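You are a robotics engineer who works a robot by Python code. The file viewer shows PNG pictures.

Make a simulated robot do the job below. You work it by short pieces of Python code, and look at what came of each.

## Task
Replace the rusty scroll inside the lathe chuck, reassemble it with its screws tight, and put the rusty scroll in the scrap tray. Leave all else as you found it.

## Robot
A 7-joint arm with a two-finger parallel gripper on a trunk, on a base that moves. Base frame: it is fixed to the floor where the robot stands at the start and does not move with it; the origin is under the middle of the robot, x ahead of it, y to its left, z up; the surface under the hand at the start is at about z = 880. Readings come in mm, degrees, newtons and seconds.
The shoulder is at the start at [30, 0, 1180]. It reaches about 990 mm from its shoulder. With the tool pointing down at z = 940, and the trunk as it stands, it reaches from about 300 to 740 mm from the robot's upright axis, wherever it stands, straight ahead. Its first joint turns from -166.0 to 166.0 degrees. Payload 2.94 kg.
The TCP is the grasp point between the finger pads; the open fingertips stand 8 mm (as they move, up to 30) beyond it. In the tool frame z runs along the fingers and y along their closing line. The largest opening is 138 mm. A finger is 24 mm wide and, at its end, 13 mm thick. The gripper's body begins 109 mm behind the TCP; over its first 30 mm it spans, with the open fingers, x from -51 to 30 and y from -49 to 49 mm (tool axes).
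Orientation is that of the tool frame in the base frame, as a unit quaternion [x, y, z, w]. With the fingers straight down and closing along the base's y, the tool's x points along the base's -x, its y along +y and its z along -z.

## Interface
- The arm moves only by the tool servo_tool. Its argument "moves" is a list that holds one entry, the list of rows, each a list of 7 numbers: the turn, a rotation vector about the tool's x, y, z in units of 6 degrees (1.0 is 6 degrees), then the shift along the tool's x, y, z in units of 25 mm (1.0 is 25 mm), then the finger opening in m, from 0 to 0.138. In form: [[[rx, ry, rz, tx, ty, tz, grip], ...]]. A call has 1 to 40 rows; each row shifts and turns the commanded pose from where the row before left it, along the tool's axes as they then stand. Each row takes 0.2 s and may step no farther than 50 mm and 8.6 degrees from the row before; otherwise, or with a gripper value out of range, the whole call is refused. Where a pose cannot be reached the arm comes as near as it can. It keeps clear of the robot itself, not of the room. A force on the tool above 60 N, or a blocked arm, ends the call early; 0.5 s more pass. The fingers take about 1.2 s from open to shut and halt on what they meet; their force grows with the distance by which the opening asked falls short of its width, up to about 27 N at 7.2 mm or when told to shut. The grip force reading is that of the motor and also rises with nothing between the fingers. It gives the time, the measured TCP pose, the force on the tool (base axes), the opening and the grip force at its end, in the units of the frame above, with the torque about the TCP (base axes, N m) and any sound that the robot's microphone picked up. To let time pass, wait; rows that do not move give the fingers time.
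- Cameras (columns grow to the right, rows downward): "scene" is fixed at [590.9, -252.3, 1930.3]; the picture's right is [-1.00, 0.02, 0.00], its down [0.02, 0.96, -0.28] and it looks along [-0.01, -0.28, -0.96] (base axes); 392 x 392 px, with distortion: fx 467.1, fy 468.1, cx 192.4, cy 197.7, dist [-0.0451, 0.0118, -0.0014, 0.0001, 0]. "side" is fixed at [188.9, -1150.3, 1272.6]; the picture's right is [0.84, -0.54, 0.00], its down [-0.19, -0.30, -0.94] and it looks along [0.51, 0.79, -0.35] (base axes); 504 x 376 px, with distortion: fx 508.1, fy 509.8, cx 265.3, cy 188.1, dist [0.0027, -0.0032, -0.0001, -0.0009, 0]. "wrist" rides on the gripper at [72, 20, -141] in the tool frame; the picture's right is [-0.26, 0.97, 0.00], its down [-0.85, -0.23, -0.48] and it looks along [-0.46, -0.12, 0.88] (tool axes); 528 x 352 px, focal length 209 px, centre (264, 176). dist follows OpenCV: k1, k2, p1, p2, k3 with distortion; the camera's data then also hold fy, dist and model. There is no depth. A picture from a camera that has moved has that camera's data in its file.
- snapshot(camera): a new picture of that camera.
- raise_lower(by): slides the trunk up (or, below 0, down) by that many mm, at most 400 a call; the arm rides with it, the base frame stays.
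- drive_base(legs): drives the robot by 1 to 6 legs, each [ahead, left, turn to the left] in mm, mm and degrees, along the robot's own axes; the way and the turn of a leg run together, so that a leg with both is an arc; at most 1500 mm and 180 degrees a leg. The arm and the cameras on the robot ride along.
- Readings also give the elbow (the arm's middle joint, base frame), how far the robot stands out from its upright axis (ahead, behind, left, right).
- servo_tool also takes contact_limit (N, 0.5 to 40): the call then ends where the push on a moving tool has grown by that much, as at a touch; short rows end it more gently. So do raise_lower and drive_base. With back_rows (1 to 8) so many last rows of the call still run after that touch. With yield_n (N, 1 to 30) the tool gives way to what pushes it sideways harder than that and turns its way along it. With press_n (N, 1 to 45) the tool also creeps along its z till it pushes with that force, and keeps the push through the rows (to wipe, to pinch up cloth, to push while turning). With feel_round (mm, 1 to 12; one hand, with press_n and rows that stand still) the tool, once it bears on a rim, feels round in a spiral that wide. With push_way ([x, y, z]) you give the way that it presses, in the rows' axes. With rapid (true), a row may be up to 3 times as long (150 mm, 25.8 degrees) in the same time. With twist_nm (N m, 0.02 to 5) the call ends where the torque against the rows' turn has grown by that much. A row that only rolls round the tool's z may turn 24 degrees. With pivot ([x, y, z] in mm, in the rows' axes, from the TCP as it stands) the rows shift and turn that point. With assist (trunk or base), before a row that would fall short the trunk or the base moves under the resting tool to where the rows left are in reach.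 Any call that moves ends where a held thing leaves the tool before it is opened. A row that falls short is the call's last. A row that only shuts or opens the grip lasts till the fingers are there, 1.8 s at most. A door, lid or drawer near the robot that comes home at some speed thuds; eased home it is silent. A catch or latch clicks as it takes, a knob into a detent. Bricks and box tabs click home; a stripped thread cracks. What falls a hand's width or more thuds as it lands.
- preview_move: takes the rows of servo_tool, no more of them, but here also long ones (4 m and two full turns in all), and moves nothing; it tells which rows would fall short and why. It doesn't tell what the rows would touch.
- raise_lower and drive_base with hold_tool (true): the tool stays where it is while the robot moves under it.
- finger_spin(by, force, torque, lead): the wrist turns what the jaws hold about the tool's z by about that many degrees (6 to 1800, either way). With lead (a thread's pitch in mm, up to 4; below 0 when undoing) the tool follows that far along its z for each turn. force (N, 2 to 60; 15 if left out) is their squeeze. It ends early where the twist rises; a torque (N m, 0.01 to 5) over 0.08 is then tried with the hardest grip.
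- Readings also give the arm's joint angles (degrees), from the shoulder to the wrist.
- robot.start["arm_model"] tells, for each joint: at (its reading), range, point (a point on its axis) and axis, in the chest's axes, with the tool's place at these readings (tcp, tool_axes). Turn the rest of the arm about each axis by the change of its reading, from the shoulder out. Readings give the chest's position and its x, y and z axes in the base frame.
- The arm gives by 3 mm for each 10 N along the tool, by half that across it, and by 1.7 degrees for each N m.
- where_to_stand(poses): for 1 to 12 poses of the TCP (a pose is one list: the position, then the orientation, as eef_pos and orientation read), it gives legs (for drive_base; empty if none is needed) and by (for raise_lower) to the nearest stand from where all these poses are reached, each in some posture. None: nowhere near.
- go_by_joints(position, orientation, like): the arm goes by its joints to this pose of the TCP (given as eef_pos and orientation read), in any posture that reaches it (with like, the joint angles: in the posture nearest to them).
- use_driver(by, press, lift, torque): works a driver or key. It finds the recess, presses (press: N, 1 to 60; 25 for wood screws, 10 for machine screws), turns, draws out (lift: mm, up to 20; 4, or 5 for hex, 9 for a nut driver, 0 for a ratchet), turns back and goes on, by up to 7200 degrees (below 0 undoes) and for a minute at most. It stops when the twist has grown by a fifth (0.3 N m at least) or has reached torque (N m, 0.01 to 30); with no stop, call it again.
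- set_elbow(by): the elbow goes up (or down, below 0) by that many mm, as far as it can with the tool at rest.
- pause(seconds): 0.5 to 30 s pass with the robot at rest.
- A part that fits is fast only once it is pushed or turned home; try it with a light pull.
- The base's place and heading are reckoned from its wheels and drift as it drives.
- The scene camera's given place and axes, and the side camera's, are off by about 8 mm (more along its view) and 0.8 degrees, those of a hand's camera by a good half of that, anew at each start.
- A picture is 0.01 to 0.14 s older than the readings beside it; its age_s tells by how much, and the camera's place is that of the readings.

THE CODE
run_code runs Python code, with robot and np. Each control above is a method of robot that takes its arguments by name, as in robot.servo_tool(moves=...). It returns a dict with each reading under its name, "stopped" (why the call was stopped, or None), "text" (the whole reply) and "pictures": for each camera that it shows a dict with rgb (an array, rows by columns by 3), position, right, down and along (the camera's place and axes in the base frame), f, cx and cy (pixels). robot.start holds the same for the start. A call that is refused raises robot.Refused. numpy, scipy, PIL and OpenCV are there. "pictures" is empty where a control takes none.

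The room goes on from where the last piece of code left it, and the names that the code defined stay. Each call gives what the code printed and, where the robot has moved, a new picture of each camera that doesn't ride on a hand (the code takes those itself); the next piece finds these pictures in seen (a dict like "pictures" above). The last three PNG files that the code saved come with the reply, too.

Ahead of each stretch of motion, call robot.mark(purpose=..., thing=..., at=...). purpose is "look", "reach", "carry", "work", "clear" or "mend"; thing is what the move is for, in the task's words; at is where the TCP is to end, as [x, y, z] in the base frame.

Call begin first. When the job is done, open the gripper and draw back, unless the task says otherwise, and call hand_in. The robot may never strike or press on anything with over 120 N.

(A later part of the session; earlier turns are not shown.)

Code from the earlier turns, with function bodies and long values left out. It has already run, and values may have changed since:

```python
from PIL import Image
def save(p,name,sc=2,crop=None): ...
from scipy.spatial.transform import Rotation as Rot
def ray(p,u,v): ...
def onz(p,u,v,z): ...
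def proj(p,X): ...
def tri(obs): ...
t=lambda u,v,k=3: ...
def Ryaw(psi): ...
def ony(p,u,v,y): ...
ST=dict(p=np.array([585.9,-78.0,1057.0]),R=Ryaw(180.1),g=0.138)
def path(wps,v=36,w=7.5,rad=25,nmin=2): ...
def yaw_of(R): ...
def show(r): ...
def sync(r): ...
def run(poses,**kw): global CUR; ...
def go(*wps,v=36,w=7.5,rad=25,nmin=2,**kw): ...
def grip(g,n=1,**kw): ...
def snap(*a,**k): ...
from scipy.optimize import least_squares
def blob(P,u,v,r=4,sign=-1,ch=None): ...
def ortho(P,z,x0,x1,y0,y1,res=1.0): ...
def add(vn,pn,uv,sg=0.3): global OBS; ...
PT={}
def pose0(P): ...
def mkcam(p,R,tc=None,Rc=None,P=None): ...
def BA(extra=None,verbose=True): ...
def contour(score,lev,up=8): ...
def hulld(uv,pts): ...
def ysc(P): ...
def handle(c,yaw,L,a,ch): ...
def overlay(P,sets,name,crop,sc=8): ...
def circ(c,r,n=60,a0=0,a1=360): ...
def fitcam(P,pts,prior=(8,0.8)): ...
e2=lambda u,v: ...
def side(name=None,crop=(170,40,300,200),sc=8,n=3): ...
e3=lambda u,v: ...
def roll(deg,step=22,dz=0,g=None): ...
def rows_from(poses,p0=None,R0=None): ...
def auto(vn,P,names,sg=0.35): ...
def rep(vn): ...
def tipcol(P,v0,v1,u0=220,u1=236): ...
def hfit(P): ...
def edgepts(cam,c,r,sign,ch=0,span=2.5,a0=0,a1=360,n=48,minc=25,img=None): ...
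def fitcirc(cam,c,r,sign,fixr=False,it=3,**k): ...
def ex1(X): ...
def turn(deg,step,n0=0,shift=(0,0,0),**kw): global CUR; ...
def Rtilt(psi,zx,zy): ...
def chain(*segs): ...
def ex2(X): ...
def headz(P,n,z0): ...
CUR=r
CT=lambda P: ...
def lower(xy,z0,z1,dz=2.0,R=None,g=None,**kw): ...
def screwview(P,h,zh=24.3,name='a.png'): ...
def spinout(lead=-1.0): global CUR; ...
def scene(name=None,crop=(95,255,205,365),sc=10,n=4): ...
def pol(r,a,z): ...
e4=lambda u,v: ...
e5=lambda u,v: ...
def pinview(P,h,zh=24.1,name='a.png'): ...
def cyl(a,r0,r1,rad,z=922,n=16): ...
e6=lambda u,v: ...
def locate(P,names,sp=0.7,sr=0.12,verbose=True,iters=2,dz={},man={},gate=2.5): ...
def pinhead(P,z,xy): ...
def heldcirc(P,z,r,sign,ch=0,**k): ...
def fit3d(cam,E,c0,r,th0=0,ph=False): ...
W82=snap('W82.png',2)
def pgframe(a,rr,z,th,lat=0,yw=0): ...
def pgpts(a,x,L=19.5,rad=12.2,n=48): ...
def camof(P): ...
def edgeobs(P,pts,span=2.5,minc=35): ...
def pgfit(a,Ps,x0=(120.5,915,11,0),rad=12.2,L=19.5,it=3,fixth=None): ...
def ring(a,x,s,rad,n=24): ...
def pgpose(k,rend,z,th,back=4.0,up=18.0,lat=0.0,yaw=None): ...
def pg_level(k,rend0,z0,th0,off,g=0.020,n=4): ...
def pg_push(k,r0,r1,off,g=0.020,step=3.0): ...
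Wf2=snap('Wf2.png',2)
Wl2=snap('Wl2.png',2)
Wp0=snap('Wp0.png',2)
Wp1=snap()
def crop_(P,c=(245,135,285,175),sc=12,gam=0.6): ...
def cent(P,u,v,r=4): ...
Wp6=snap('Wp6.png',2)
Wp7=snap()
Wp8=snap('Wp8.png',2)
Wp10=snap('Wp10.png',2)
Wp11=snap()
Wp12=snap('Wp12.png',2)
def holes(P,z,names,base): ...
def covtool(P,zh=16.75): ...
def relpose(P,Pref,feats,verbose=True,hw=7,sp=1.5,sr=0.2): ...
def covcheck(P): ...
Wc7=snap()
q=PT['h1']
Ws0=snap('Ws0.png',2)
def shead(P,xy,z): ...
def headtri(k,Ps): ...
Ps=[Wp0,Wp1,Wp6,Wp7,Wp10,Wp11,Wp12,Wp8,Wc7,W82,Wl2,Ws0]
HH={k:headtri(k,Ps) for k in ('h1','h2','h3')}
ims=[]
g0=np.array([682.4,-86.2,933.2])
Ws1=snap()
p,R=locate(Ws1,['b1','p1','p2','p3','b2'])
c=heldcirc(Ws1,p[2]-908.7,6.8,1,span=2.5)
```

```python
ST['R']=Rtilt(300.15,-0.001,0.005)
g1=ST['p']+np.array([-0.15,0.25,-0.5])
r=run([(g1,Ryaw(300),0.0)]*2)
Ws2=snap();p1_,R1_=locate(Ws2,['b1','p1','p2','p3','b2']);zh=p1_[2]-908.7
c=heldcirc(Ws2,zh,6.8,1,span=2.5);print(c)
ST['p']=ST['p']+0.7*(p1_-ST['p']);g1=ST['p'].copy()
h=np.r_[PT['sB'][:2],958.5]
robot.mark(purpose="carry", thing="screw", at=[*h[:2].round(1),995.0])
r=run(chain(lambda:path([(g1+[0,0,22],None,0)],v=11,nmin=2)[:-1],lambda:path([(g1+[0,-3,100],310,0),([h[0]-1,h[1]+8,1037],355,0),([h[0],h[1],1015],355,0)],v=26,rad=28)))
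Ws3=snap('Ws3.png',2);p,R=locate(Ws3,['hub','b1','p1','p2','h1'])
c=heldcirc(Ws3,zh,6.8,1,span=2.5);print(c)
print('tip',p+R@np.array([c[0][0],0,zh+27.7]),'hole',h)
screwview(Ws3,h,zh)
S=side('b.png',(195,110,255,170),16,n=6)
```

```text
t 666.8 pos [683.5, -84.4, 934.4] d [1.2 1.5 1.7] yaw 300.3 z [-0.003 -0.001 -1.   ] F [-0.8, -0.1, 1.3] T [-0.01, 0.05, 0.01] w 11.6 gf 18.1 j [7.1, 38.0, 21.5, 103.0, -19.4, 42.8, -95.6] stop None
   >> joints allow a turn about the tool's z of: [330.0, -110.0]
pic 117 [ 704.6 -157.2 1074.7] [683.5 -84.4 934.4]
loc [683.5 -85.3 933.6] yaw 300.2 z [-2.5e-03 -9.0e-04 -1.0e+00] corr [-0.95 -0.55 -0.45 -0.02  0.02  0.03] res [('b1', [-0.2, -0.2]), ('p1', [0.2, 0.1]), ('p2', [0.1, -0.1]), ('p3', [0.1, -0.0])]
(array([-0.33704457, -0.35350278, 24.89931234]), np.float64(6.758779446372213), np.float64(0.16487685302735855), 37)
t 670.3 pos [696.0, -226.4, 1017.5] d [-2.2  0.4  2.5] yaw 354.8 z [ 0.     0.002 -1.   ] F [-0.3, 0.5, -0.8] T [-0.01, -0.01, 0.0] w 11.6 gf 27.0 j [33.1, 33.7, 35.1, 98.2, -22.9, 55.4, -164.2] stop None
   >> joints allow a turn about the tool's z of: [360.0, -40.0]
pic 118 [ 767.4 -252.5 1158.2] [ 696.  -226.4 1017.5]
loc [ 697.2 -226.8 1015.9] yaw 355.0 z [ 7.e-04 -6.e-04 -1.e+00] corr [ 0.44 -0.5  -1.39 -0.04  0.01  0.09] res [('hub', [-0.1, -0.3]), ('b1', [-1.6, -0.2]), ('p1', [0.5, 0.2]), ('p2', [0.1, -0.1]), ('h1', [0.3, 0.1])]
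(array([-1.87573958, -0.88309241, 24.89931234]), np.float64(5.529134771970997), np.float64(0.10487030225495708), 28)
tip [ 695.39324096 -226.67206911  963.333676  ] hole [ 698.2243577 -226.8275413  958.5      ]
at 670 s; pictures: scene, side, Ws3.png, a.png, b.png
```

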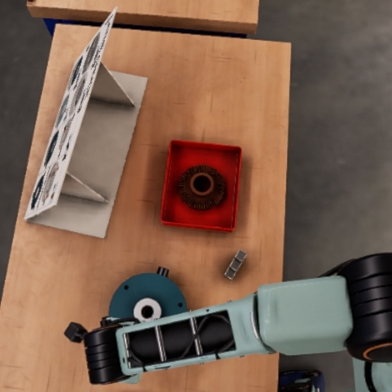

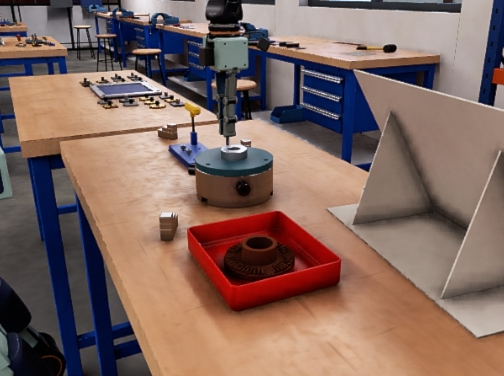

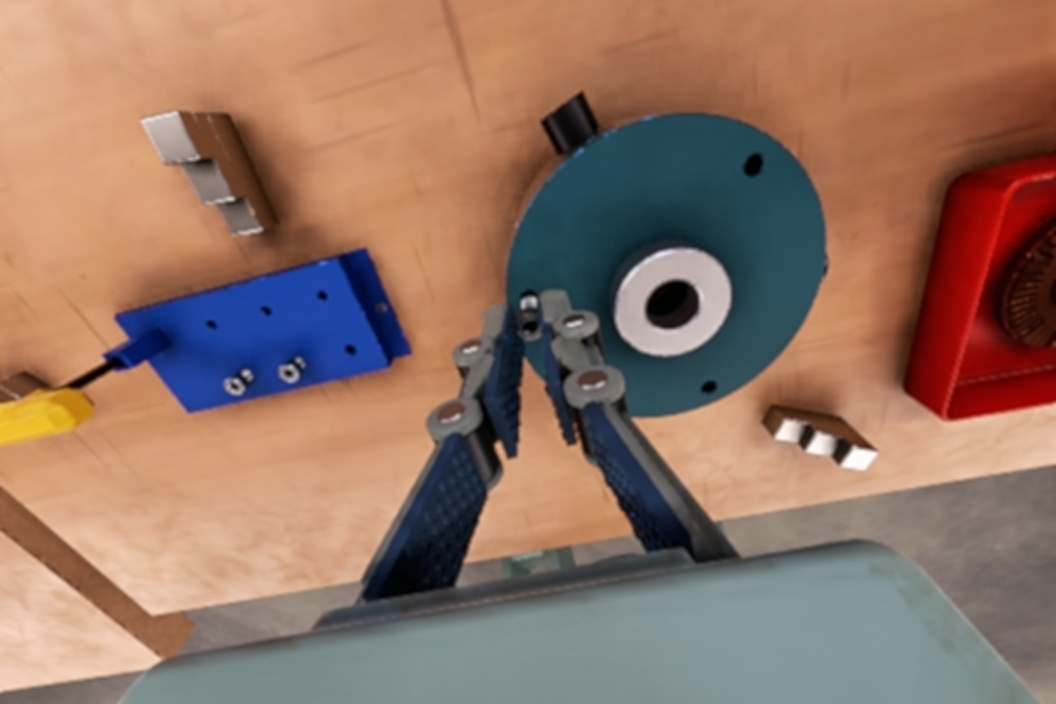

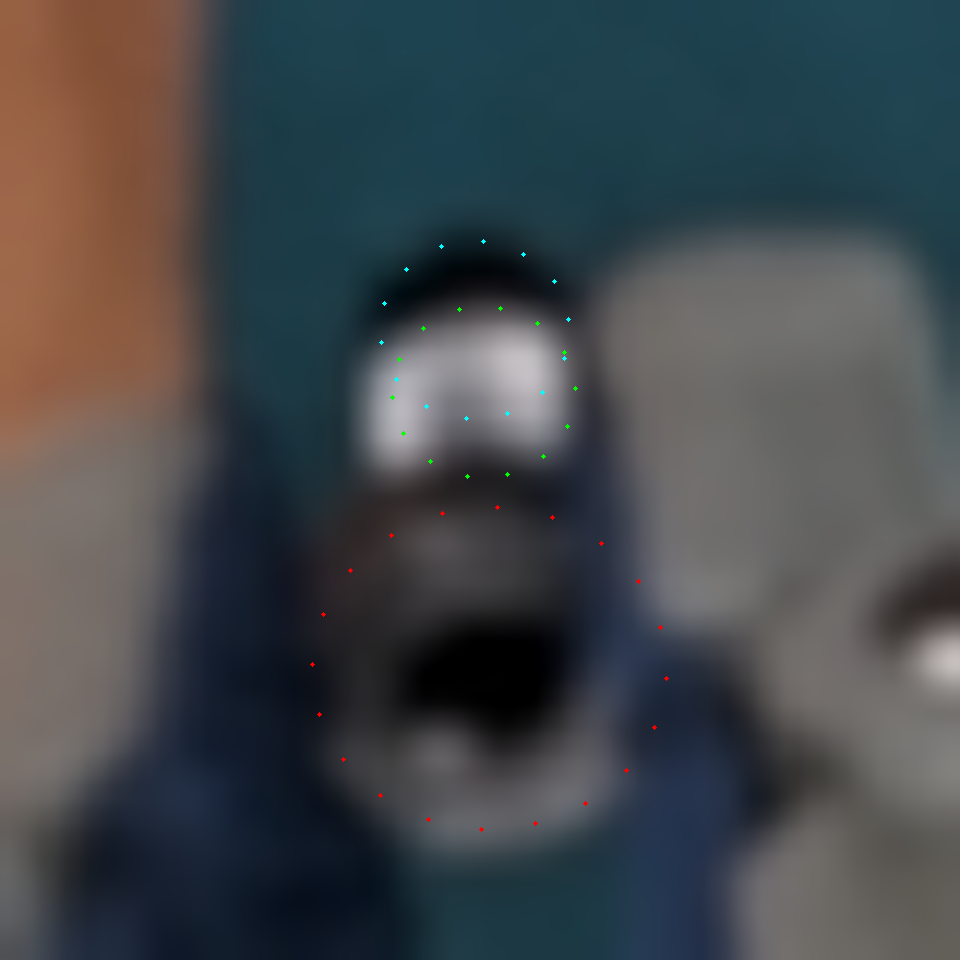

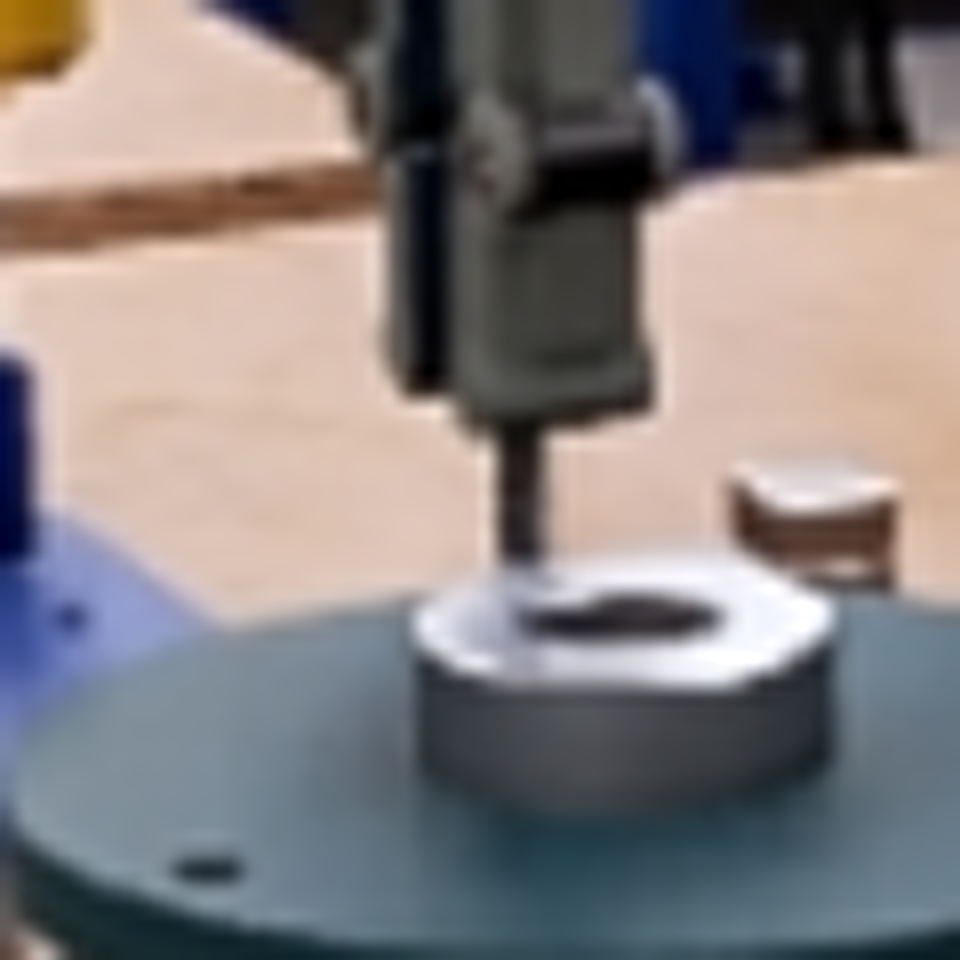

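```python
def z2px(x,y): return 245+x/24-.5,135+y/24-.5
def tipoff(P,tipxy,holexy,zt,zhole=958.5):
    t=onz(CT(P),*z2px(*tipxy),zt);p,R=P['pose'];T=p+R@t;H=onz(P['cam'],*z2px(*holexy),zhole)
    print('tip in tool',t.round(2),'tip',T.round(2),'hole',H.round(2),'move',(H-T).round(2));return H-T
d=tipoff(Ws3,(467,390),(463,320),52.6)
print(fitcirc(Ws3['cam'],np.r_[PT['sC'][:2],958.5],4.4,-1,span=2.5,ch=1,minc=8),PT['sC'])
print(fitcirc(Ws3['cam'],np.r_[PT['sA'][:2],958.5],4.4,-1,span=2.5,ch=1,minc=8),PT['sA'])
print(fitcirc(Ws3['cam'],PT['hub'],27.5,1,span=4),PT['hub'])
```

```text
tip in tool [ 0.29 -0.63 52.6 ] tip [ 697.6  -226.24  963.33] hole [ 698.84 -226.54  958.5 ] move [ 1.23 -0.31 -4.83]
(array([ 721.2664673 , -340.64636933,  958.5       ]), np.float64(4.23276962290605), np.float64(0.1794775635112016), 48) [ 721.16888658 -341.41177138  964.71629052]
(array([ 611.24902895, -304.08463235,  958.5       ]), np.float64(3.9069036523111467), np.float64(0.09705984426795533), 48) [ 610.4899577  -304.04135534  964.7051298 ]
(array([ 676.28986894, -290.77743172,  974.32527964]), np.float64(27.338232799890132), np.float64(0.1428004205718807), 48) [ 676.60442041 -290.76474313  974.32527964]
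at 670 s; pictures: none, as the robot has not moved
```

```python
t1=ST['p']+np.array([0.9,-0.3,-3.0])
r=run([(t1+[0,0,1.2],Ryaw(355),0.0),(t1,Ryaw(355),0.0)])
Ws4=snap();p,R=locate(Ws4,['hub','b1','p1','p2','h1'])
screwview(Ws4,h+[0.5,0.3,0],zh)
print('tip',p+R@np.array([0.29,-0.63,52.6]))
```

```text
t 670.9 pos [698.5, -227.2, 1012.9] d [-0.6 -0.1  0.9] yaw 354.8 z [ 0.     0.002 -1.   ] F [0.0, -0.2, -0.5] T [0.04, 0.01, 0.01] w 11.6 gf 27.0 j [32.9, 34.1, 34.9, 98.0, -23.1, 55.2, -164.0] stop None
   >> joints allow a turn about the tool's z of: [360.0, -40.0]
pic 119 [ 768.7 -252.8 1155.4] [ 698.5 -227.2 1012.9]
loc [ 698.4 -227.2 1013.1] yaw 355.0 z [-1.3e-03 -2.0e-04 -1.0e+00] corr [-0.26 -0.4  -0.61 -0.03  0.06  0.06] res [('hub', [-0.1, -0.2]), ('b1', [0.4, 1.4]), ('p1', [0.1, -0.2]), ('p2', [0.0, -0.0]), ('h1', [-0.0, -0.0])]
tip [ 698.626941   -226.61946048  960.4560907 ]
at 671 s; pictures: scene, side, a.png
```

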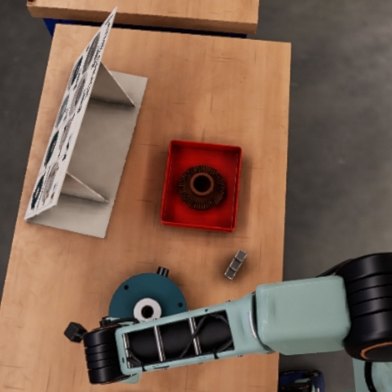

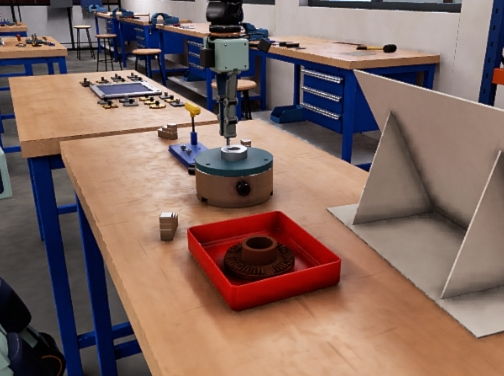

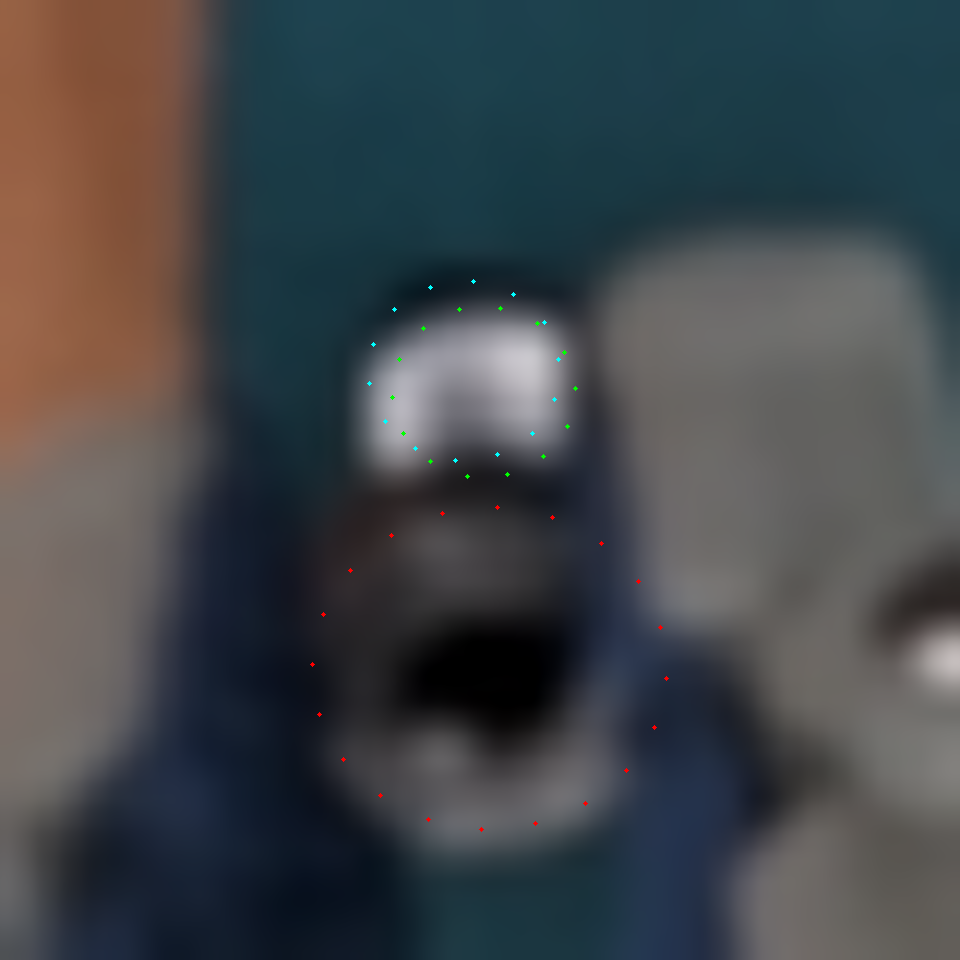

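```python
xy=ST['p'][:2].copy();z0=ST['p'][2];zo=z0-p[2]
r=run([(np.array([*xy,z0-d]),Ryaw(355),0.0) for d in (1.2,2.6,4.2,6.5,9,11.5,14,16,17.5,19,20.5,22)],contact_limit=5)
Ws5=snap();p,R=locate(Ws5,['hub','b1','p1','p2','h1'])
screwview(Ws5,h,zh)
S=side('b.png',(195,110,255,170),16,n=6)
```

```text
t 673.4 pos [698.1, -227.7, 996.2] d [-1.  -0.6  6.2] yaw 354.8 z [ 0.     0.002 -1.   ] F [0.2, 0.0, -0.2] T [0.03, 0.03, 0.01] w 11.6 gf 27.0 j [32.3, 35.7, 34.1, 98.8, -24.2, 53.1, -163.2] stop stopped in row 10: the force on the tool changed by as much as was asked; the commanded pose now lies on the row's line, as far along as the tool got
   >> joints allow a turn about the tool's z of: [360.0, -40.0]
   >> stopped in row 10: the force on the tool changed by as much as was asked; the commanded pose now lies on the row's line, as far along as the tool got
pic 120 [ 770.1 -253.4 1136.9] [ 698.1 -227.7  996.2]
loc [ 698.5 -226.9  995.3] yaw 355.0 z [-3.e-04  1.e-04 -1.e+00] corr [-0.65  0.52 -0.73 -0.01  0.05  0.07] res [('hub', [-0.3, -0.0]), ('p1', [0.2, 0.0]), ('p2', [0.1, 0.0]), ('h1', [0.0, 0.1])]
at 673 s; pictures: scene, side, a.png, b.png
```

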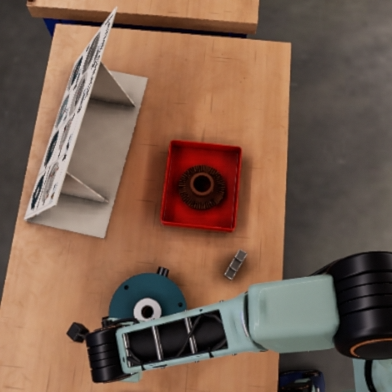

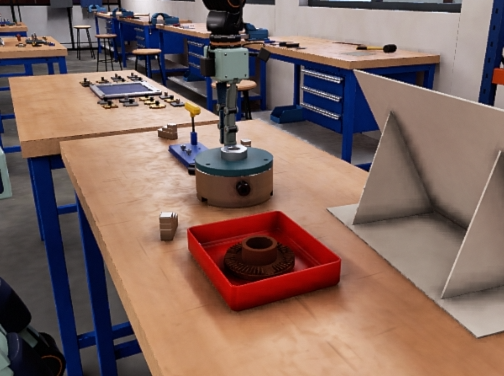

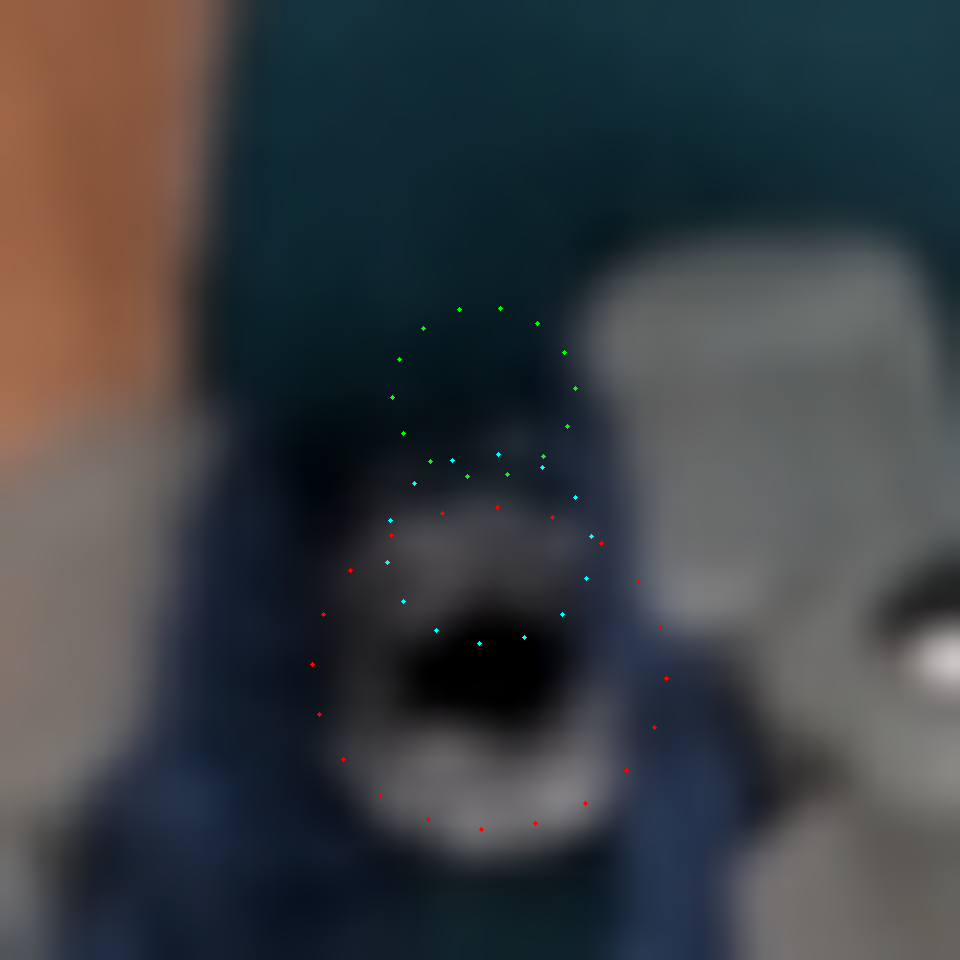

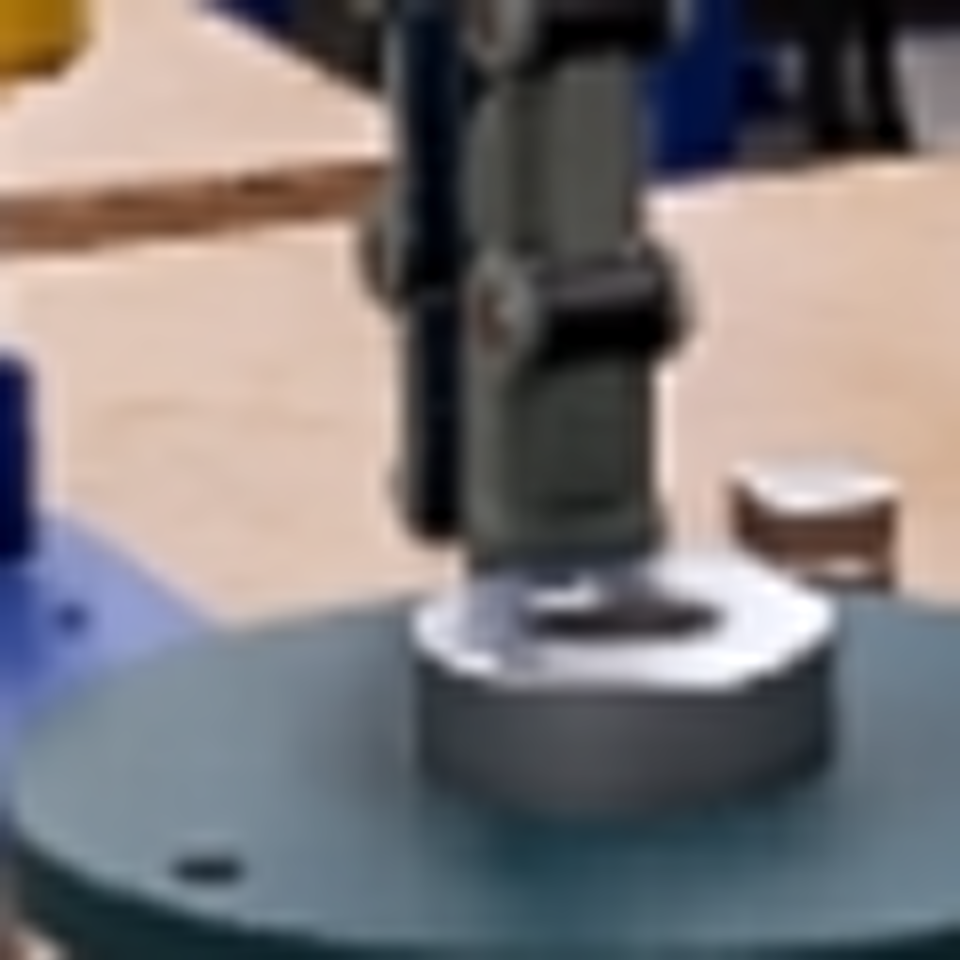

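```python
ST['p']=p.copy();ST['R']=Ryaw(355);YAW=355.0
def rollrows(deg,step,g,ease=True):
    n=int(np.ceil(abs(deg)/step+(1.2 if ease else 0)))
    w=np.minimum(1,np.minimum((np.arange(n)+1)/2.2,(n-np.arange(n))/2.2)) if ease else np.ones(n)
    return [[0,0,float(deg*x/w.sum()/6),0,0,0,g] for x in w]
def stroke(deg,step,g=0.0,pre=[],post=[],**kw):
    global CUR,YAW
    r=robot.servo_tool(moves=[pre+rollrows(deg,step,g)+post],**kw);CUR=r
    y=YAW-deg
    if r['stopped']:
        ym=yaw_of(Rot.from_quat(r['orientation']).as_matrix());j=r['joint angles'][6]
        c=[ym+360*k for k in (-2,-1,0,1)];y=min(c,key=lambda v:abs(v-(170-j)))
    YAW=y;ST['R']=Ryaw(y);ST['g']=(post[-1][6] if post and not r['stopped'] else g)
    show(r);print('   YAW',round(YAW,1));return r
robot.mark(purpose="work", thing="screw", at=[698.3,-226.8,989.5])
r=stroke(350,13,0.0,pre=[[0,0,0,0,0,0,0.0]],press_n=3,twist_nm=0.15)
Ws6=snap();p,R=locate(Ws6,['hub','b1','p1','p2','h1'])
screwview(Ws6,h,zh)
```

```text
t 679.8 pos [698.8, -225.5, 994.1] d [ 0.3  1.4 -1.2] yaw 4.8 z [ 0.004 -0.002 -1.   ] F [-0.2, -0.6, 2.7] T [0.02, 0.03, 0.02] w 11.6 gf 26.7 j [-25.7, 39.2, -44.9, 99.3, 32.8, 55.1, 143.2] stop None
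   >> joints allow a turn about the tool's z of: [50.0, -360.0]
   YAW 5.0
pic 121 [ 770.7 -240.4 1136.1] [ 698.8 -225.5  994.1]
loc [ 698.2 -226.5  993.9] yaw 5.1 z [ 0.0044 -0.0016 -1.    ] corr [-0.26 -0.33 -0.44  0.03  0.06  0.27] res [('hub', [0.1, -0.4]), ('b1', [-1.5, 0.2]), ('p1', [0.2, 0.2]), ('p2', [0.1, 0.0]), ('h1', [0.2, -0.0])]
at 680 s; pictures: scene, side, a.png
```

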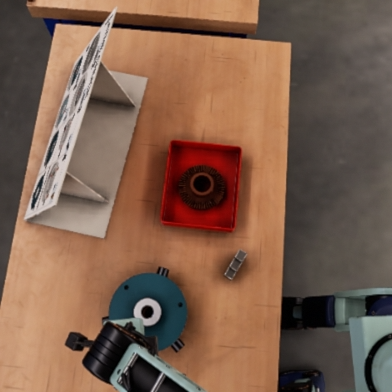

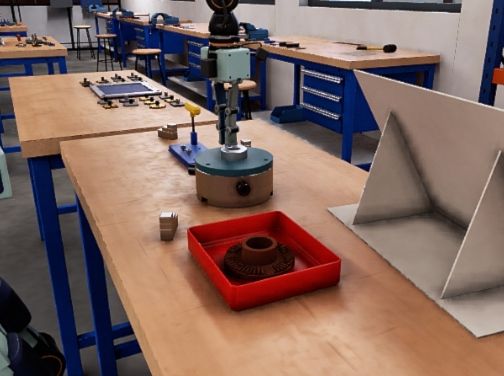

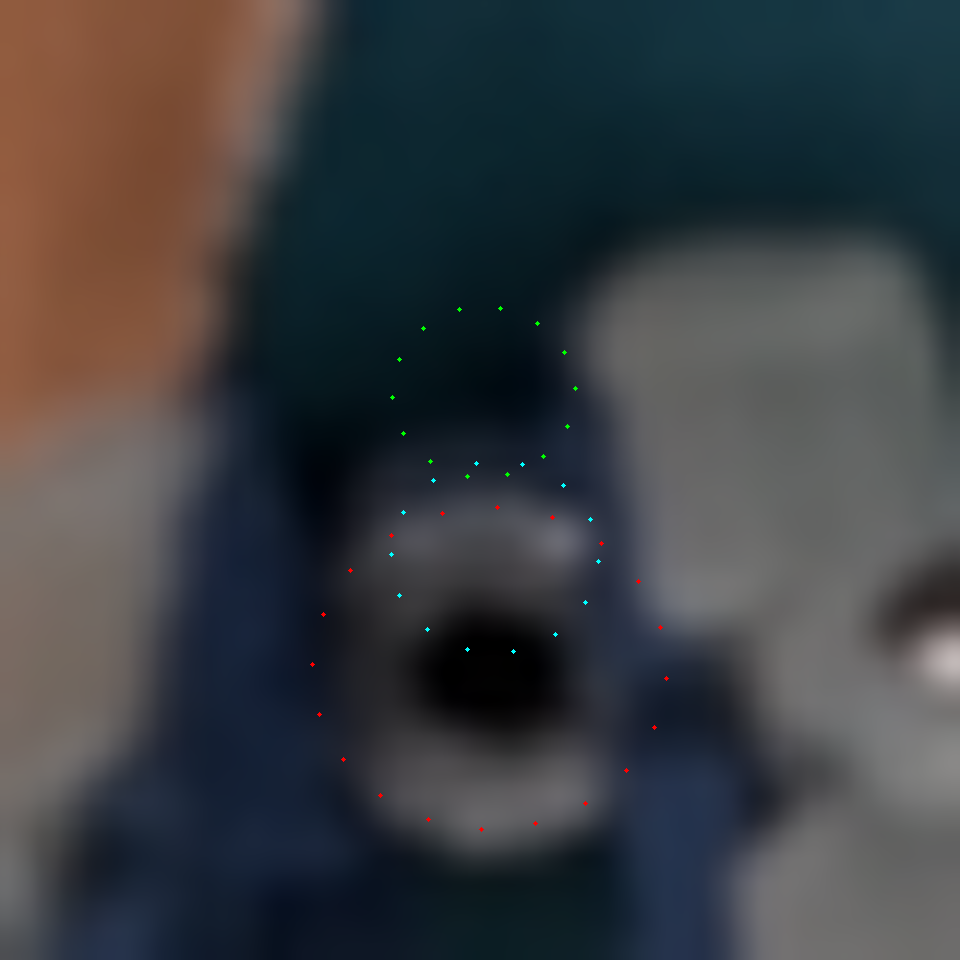

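```python
def regrip(back,dz,go_=0.022):
    """open, wind the wrist back, follow the thread by dz, shut"""
    pre=[[0,0,0,0,0,dz/25,go_]]
    post=[[0,0,0,0,0,0,0.0]]
    return stroke(-back,24,go_,pre=pre,post=post)
r=regrip(360,-0.9)
Wt=snap();p,R=locate(Wt,['hub','b1','p1','p2','h1'])
r=stroke(360,20,0.0,twist_nm=0.15)
Ws7=snap();p,R=locate(Ws7,['hub','b1','p1','p2','h1'])
Image.fromarray(np.hstack([crop_(P) for P in (Wt,Ws7)])).save('a.png')
```

```text
t 684.8 pos [698.1, -226.5, 994.6] d [-0.4  0.4 -0.7] yaw 5.0 z [ 0.002  0.    -1.   ] F [-0.5, 0.4, 0.5] T [0.0, 0.01, -0.01] w 11.6 gf 26.6 j [37.0, 38.0, 41.0, 98.9, -29.8, 54.4, -169.2] stop None
   >> joints allow a turn about the tool's z of: [360.0, -30.0]
   YAW 365.0
pic 122 [ 772.  -240.2 1135.8] [ 698.1 -226.5  994.6]
loc [ 698.7 -226.5  993.6] yaw 5.2 z [ 1.8e-03  5.0e-04 -1.0e+00] corr [ 0.23  0.01 -0.98  0.01  0.03  0.08] res [('hub', [-0.0, -0.3]), ('b1', [-0.9, 0.2]), ('p1', [0.3, 0.2]), ('p2', [0.1, -0.1]), ('h1', [0.1, -0.0])]
t 689.7 pos [699.3, -224.9, 993.8] d [ 0.8  2.  -1.5] yaw 4.9 z [ 0.  0. -1.] F [0.0, 0.0, -3.7] T [0.02, -0.01, -0.01] w 11.6 gf 27.4 j [-23.1, 38.1, -41.2, 98.9, 30.0, 54.5, 145.2] stop None
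   >> joints allow a turn about the tool's z of: [50.0, -360.0]
   YAW 5.0
pic 123 [ 773.2 -240.2 1134.4] [ 699.3 -224.9  993.8]
loc [ 699.  -226.3  992.9] yaw 5.0 z [-2.0e-04 -1.2e-03 -1.0e+00] corr [-0.59 -0.6  -0.62 -0.04  0.05  0.1 ] res [('hub', [0.0, -0.1]), ('b1', [-1.5, 0.0]), ('p1', [0.4, 0.2]), ('p2', [0.1, -0.1]), ('h1', [0.2, 0.1])]
at 690 s; pictures: scene, side, a.png
```

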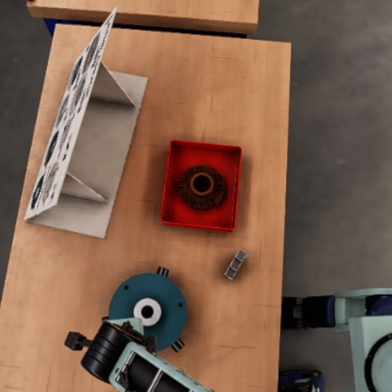

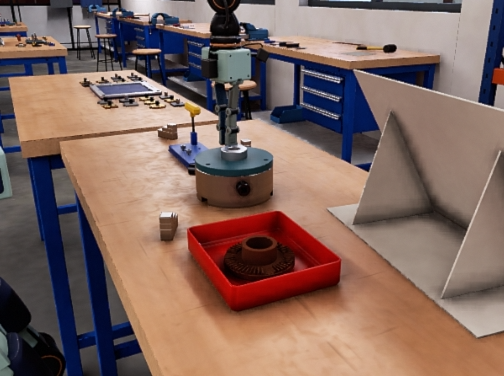

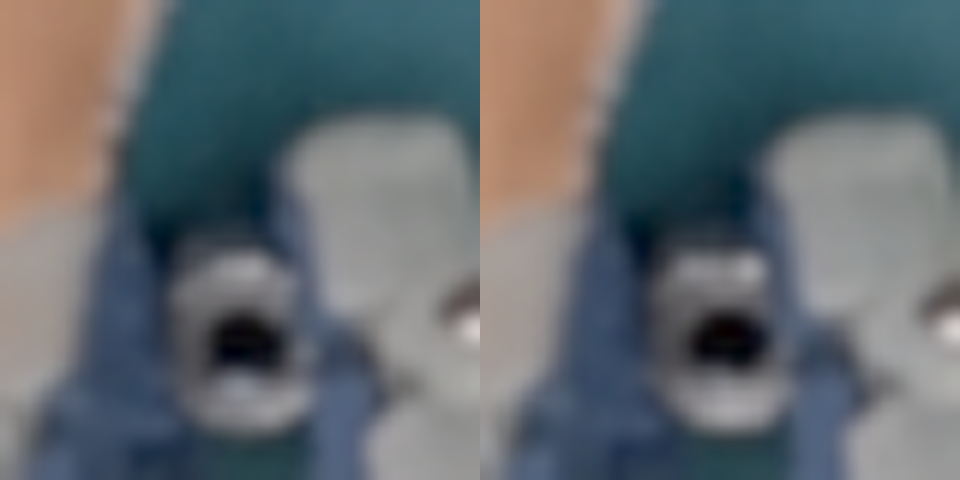

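```python
for i in range(2):
    r=regrip(360,1.25)
    r=stroke(360,20,0.0,twist_nm=0.15)
    Ws8=snap();p,R=locate(Ws8,['hub','b1','p1','p2','h1'])
    if r['stopped']: break
S=side('b.png',(195,110,255,170),16,n=6)
```

```text
t 694.9 pos [698.0, -226.4, 994.6] d [-0.5  0.5 -0.7] yaw 5.0 z [ 0.    -0.004 -1.   ] F [-0.5, 0.5, 2.1] T [0.0, 0.0, 0.01] w 11.6 gf 26.8 j [38.1, 38.6, 42.8, 99.1, -31.4, 54.8, -167.9] stop None
   >> joints allow a turn about the tool's z of: [360.0, -30.0]
   YAW 365.0
t 699.3 pos [697.7, -226.0, 992.9] d [-0.8  0.9 -2.4] yaw 4.8 z [ 0.002  0.    -1.   ] F [-0.9, 0.2, 0.2] T [0.0, 0.04, -0.01] w 11.6 gf 26.3 j [-22.3, 37.6, -40.0, 99.2, 29.1, 53.8, 145.8] stop None
   >> joints allow a turn about the tool's z of: [50.0, -360.0]
   YAW 5.0
pic 124 [ 771.3 -239.8 1134.9] [ 697.7 -226.   992.9]
loc [ 698.1 -226.6  992.3] yaw 5.0 z [ 2.8e-03 -2.0e-04 -1.0e+00] corr [ 0.14 -0.62 -0.98 -0.    0.02  0.16] res [('hub', [-0.0, -0.3]), ('b1', [-1.8, -0.3]), ('p1', [0.5, 0.3]), ('p2', [-0.0, -0.0]), ('h1', [0.4, 0.2])]
t 704.0 pos [698.0, -226.6, 991.6] d [-0.5  0.3 -3.7] yaw 5.3 z [ 0.    -0.002 -1.   ] F [0.0, -0.2, -0.6] T [0.01, 0.0, 0.01] w 11.6 gf 26.5 j [39.4, 39.5, 44.7, 99.0, -32.9, 55.4, -167.0] stop None
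   >> joints allow a turn about the tool's z of: [360.0, -20.0]
   YAW 365.0
t 708.4 pos [697.0, -225.3, 991.5] d [-1.5  1.6 -3.8] yaw 4.9 z [-0.     0.002 -1.   ] F [-3.8, 0.6, -0.3] T [0.01, 0.06, -0.01] w 11.6 gf 27.0 j [-21.1, 37.4, -38.4, 98.9, 28.2, 53.7, 146.5] stop None
   >> joints allow a turn about the tool's z of: [50.0, -360.0]
   YAW 5.0
pic 125 [ 772.4 -239.8 1132. ] [ 697.  -225.3  991.5]
loc [ 698.3 -226.6  990.5] yaw 5.2 z [ 0.      0.0035 -1.    ] corr [ 0.27 -1.18 -0.72  0.02  0.03  0.3 ] res [('hub', [0.1, -0.5]), ('b1', [-1.0, -0.3]), ('p1', [0.3, 0.3]), ('p2', [0.1, 0.1]), ('h1', [0.3, 0.2])]
at 708 s; pictures: scene, side, b.png
```

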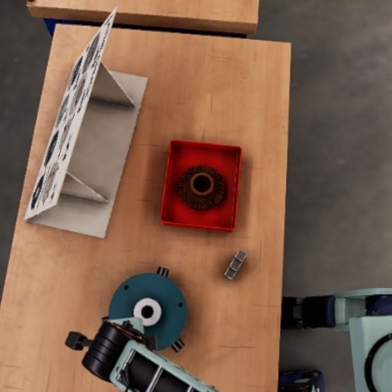

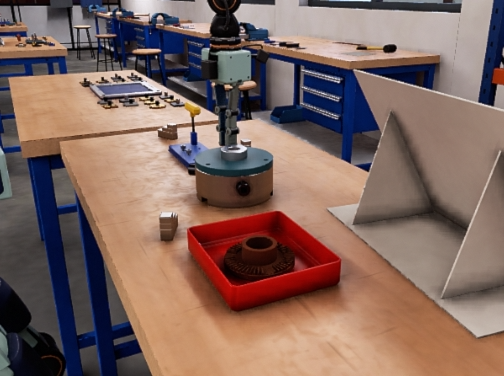

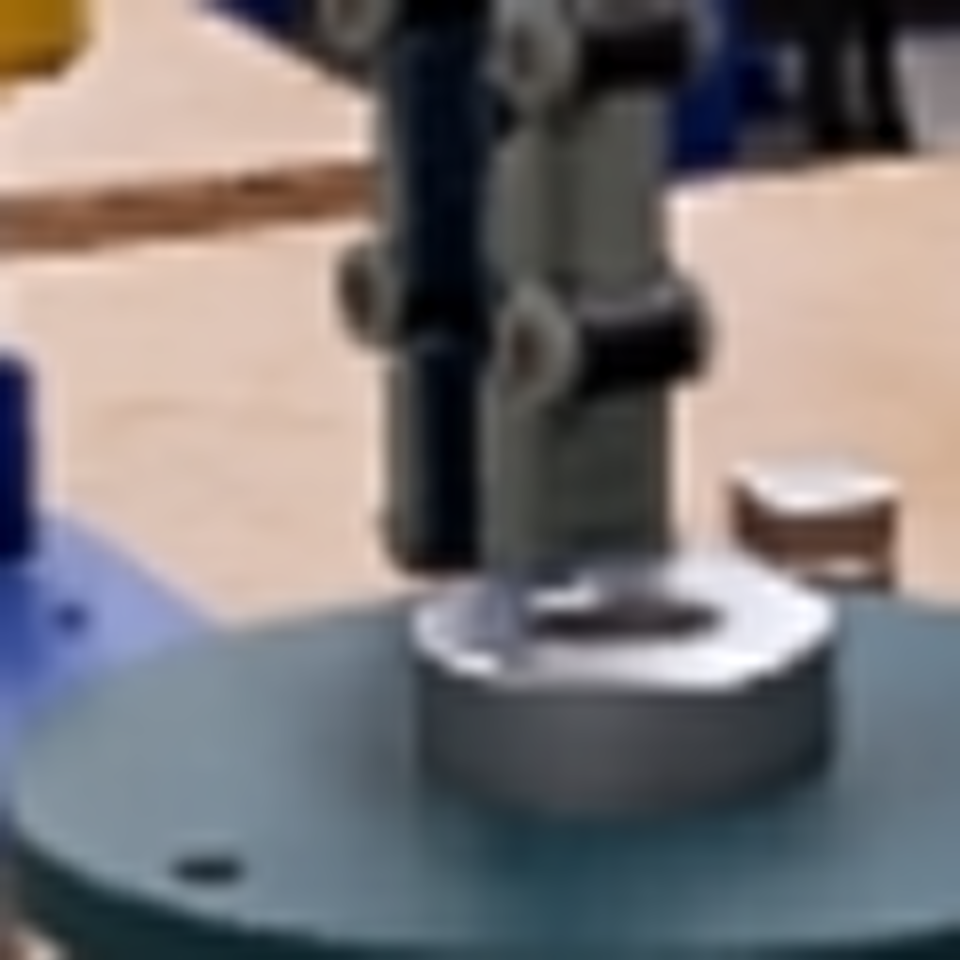

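```python
ST['p']=np.array([698.7,-226.6,990.7]);ST['R']=Ryaw(5)
robot.mark(purpose="clear", thing="screw", at=[698.5,-226.6,1015])
r=grip(22)
q=PT['h2'];g0=np.array([*HH['h2'][:2],933.3])
robot.mark(purpose="reach", thing="screw", at=g0.round(1).tolist())
r=go((ST['p']+[0,0,22],8,22),([690,-120,1020],120,22),([q[0]-2,q[1]-6,1000],168,22),(g0+[0,0,30],170,22),(g0+[0,0,0.5],170,22),v=28,w=8.2,rad=22)
Ws9=snap('Ws9.png',2);p,R=locate(Ws9,['b1','p1','p2','p3','h1','b2','hub'])
c=heldcirc(Ws9,p[2]-908.7,6.8,1,span=2.5);print(c)
print(R.T@(HH['h2']-p))
screwview(Ws9,q,p[2]-908.7)
```

```text
t 709.6 pos [697.0, -225.7, 991.9] d [-1.7  0.9  1.2] yaw 4.9 z [ 0.002  0.002 -1.   ] F [0.5, -1.0, 0.1] T [-0.02, 0.02, 0.0] w 21.5 gf 0.1 j [-21.1, 37.3, -38.4, 99.0, 28.1, 53.6, 146.3] stop None
   >> mean force: [-0.58, 0.01, -0.68]
   >> joints allow a turn about the tool's z of: [50.0, -360.0]
t 715.0 pos [684.6, -44.8, 934.4] d [-2.3 -0.4  0.6] yaw 170.1 z [ 0.     0.004 -1.   ] F [-0.1, 0.1, 0.0] T [0.0, -0.01, -0.01] w 21.5 gf 0.0 j [-14.2, 37.0, -0.6, 100.9, 0.8, 42.0, 23.0] stop None
   >> joints allow a turn about the tool's z of: [190.0, -240.0]
pic 126 [ 618.6  -14.  1075.5] [684.6 -44.8 934.4]
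loc [685.7 -44.6 933.2] yaw 170.2 z [-4.0e-04  5.3e-03 -1.0e+00] corr [ 0.33  0.47 -1.12  0.01  0.01  0.01] res [('b1', [0.1, -0.4]), ('p2', [0.4, -0.1]), ('p3', [-0.5, 0.5]), ('h1', [0.3, 0.1]), ('b2', [-0.1, -0.2])]
(array([-1.41891021,  0.16868981, 24.54654389]), np.float64(6.50200974458332), np.float64(0.03641502438938904), 48)
[-1.19742914  0.25788523 24.56965926]
at 715 s; pictures: scene, side, Ws9.png, a.png
```

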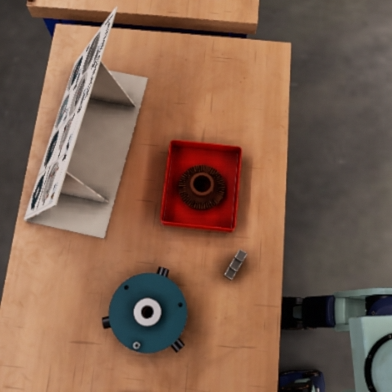

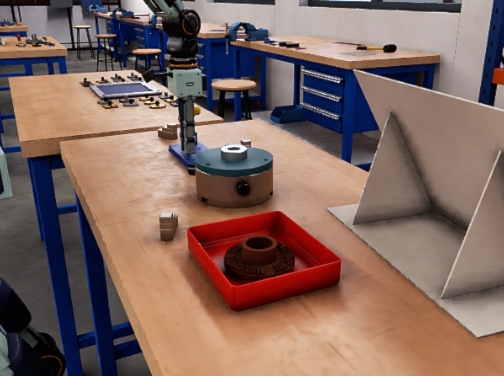

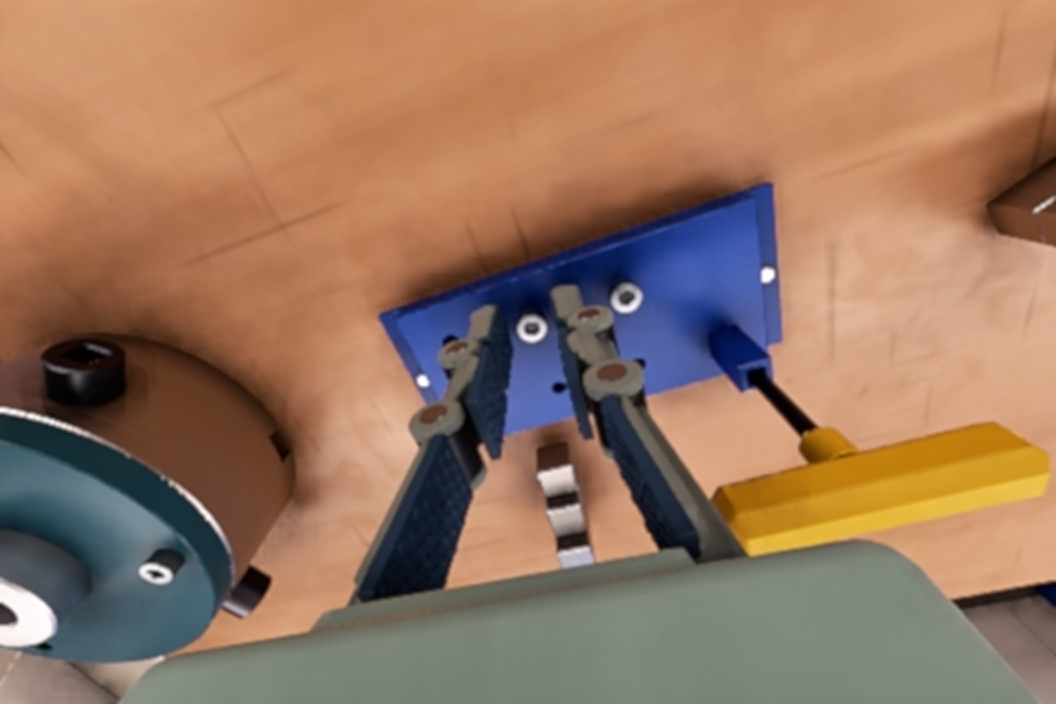

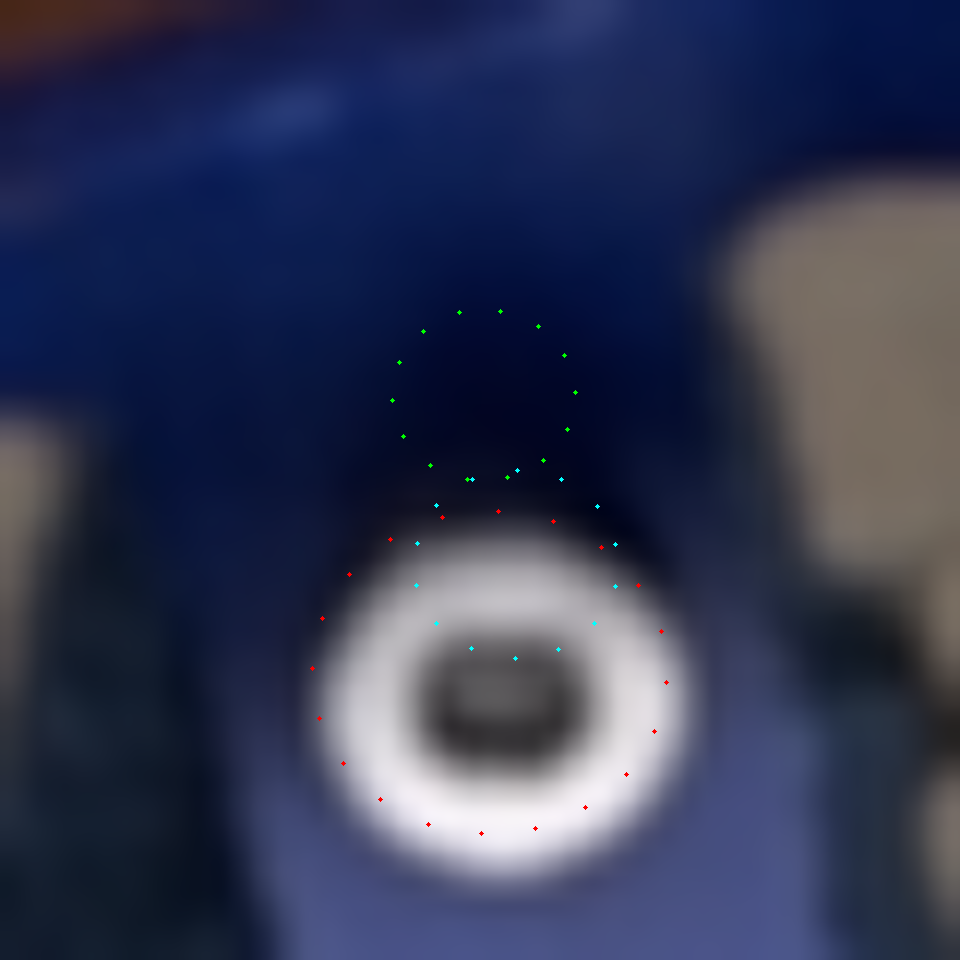

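```python
g1=ST['p']+np.array([1.1,0.2,0.0])
r=run([(g1,Ryaw(170),0.018),(g1,Ryaw(170),0.016),(g1,Ryaw(170),0.0)])
Ws10=snap();p1_,R1_=locate(Ws10,['b1','p1','p2','p3','h1','b2']);zh=p1_[2]-908.7
c=heldcirc(Ws10,zh,6.6,1,span=2.5);print(c)
ST['p']=ST['p']+0.6*(p1_-ST['p']);g1=ST['p']+[0.5,0,0]
h=np.r_[PT['sA'][:2],958.5]
robot.mark(purpose="carry", thing="screw", at=[*h[:2].round(1),995.0])
ps=chain(lambda:path([(g1+[0,0,22],None,0)],v=11,nmin=2)[:-1],lambda:path([(g1+[-6,-8,100],185,0),([645,-190,1040],280,0),([h[0]+2,h[1]+8,1037],352,0),([h[0],h[1],1014],355,0)],v=26,w=8.3,rad=28));print(len(ps))
r=run(ps)
Ws11=snap('Ws11.png',2);p,R=locate(Ws11,['hub','b1','p1','p2','h1','h2'])
screwview(Ws11,h,zh)
```

```text
t 715.8 pos [687.1, -45.7, 935.2] d [-0.9 -1.5  1.4] yaw 170.1 z [ 0.001  0.006 -1.   ] F [-0.6, 0.5, -0.3] T [0.03, 0.0, 0.01] w 11.7 gf 26.8 j [-14.0, 37.1, -0.6, 100.8, 0.9, 42.1, 22.8] stop None
   >> mean force: [-0.16, 0.45, 0.13]
   >> joints allow a turn about the tool's z of: [190.0, -240.0]
pic 127 [ 618.9  -14.4 1074.8] [687.1 -45.7 935.2]
loc [686.7 -45.1 933. ] yaw 170.2 z [-4.0e-04  5.6e-03 -1.0e+00] corr [-0.06  0.5  -1.39 -0.03  0.02  0.06] res [('b1', [-0.0, -0.3]), ('p1', [0.5, 0.1]), ('p3', [0.0, 0.0]), ('h1', [0.1, 0.1]), ('b2', [-0.3, -0.2])]
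(array([-1.34202622, -0.2550168 , 24.31368597]), np.float64(6.346047659141271), np.float64(0.14873263418043114), 47)
29
t 722.1 pos [611.7, -302.6, 1015.7] d [1.2 1.4 1.7] yaw 355.3 z [ 0.002 -0.    -1.   ] F [0.5, -0.4, -0.5] T [-0.01, 0.02, 0.03] w 11.7 gf 27.2 j [55.2, 27.0, 44.8, 112.8, -24.5, 50.0, -172.5] stop None
   >> joints allow a turn about the tool's z of: [360.0, -30.0]
pic 128 [ 680.8 -331.3 1155. ] [ 611.7 -302.6 1015.7]
loc [ 611.6 -303.  1015.1] yaw 355.3 z [ 0.0011  0.0016 -1.    ] corr [0.28 0.98 0.27 0.05 0.01 0.08] res [('hub', [-0.2, -0.1]), ('p1', [0.2, 0.0]), ('p2', [-0.2, -0.1]), ('h1', [0.3, 0.3]), ('h2', [-0.2, 0.1])]
at 722 s; pictures: scene, side, Ws11.png, a.png
```

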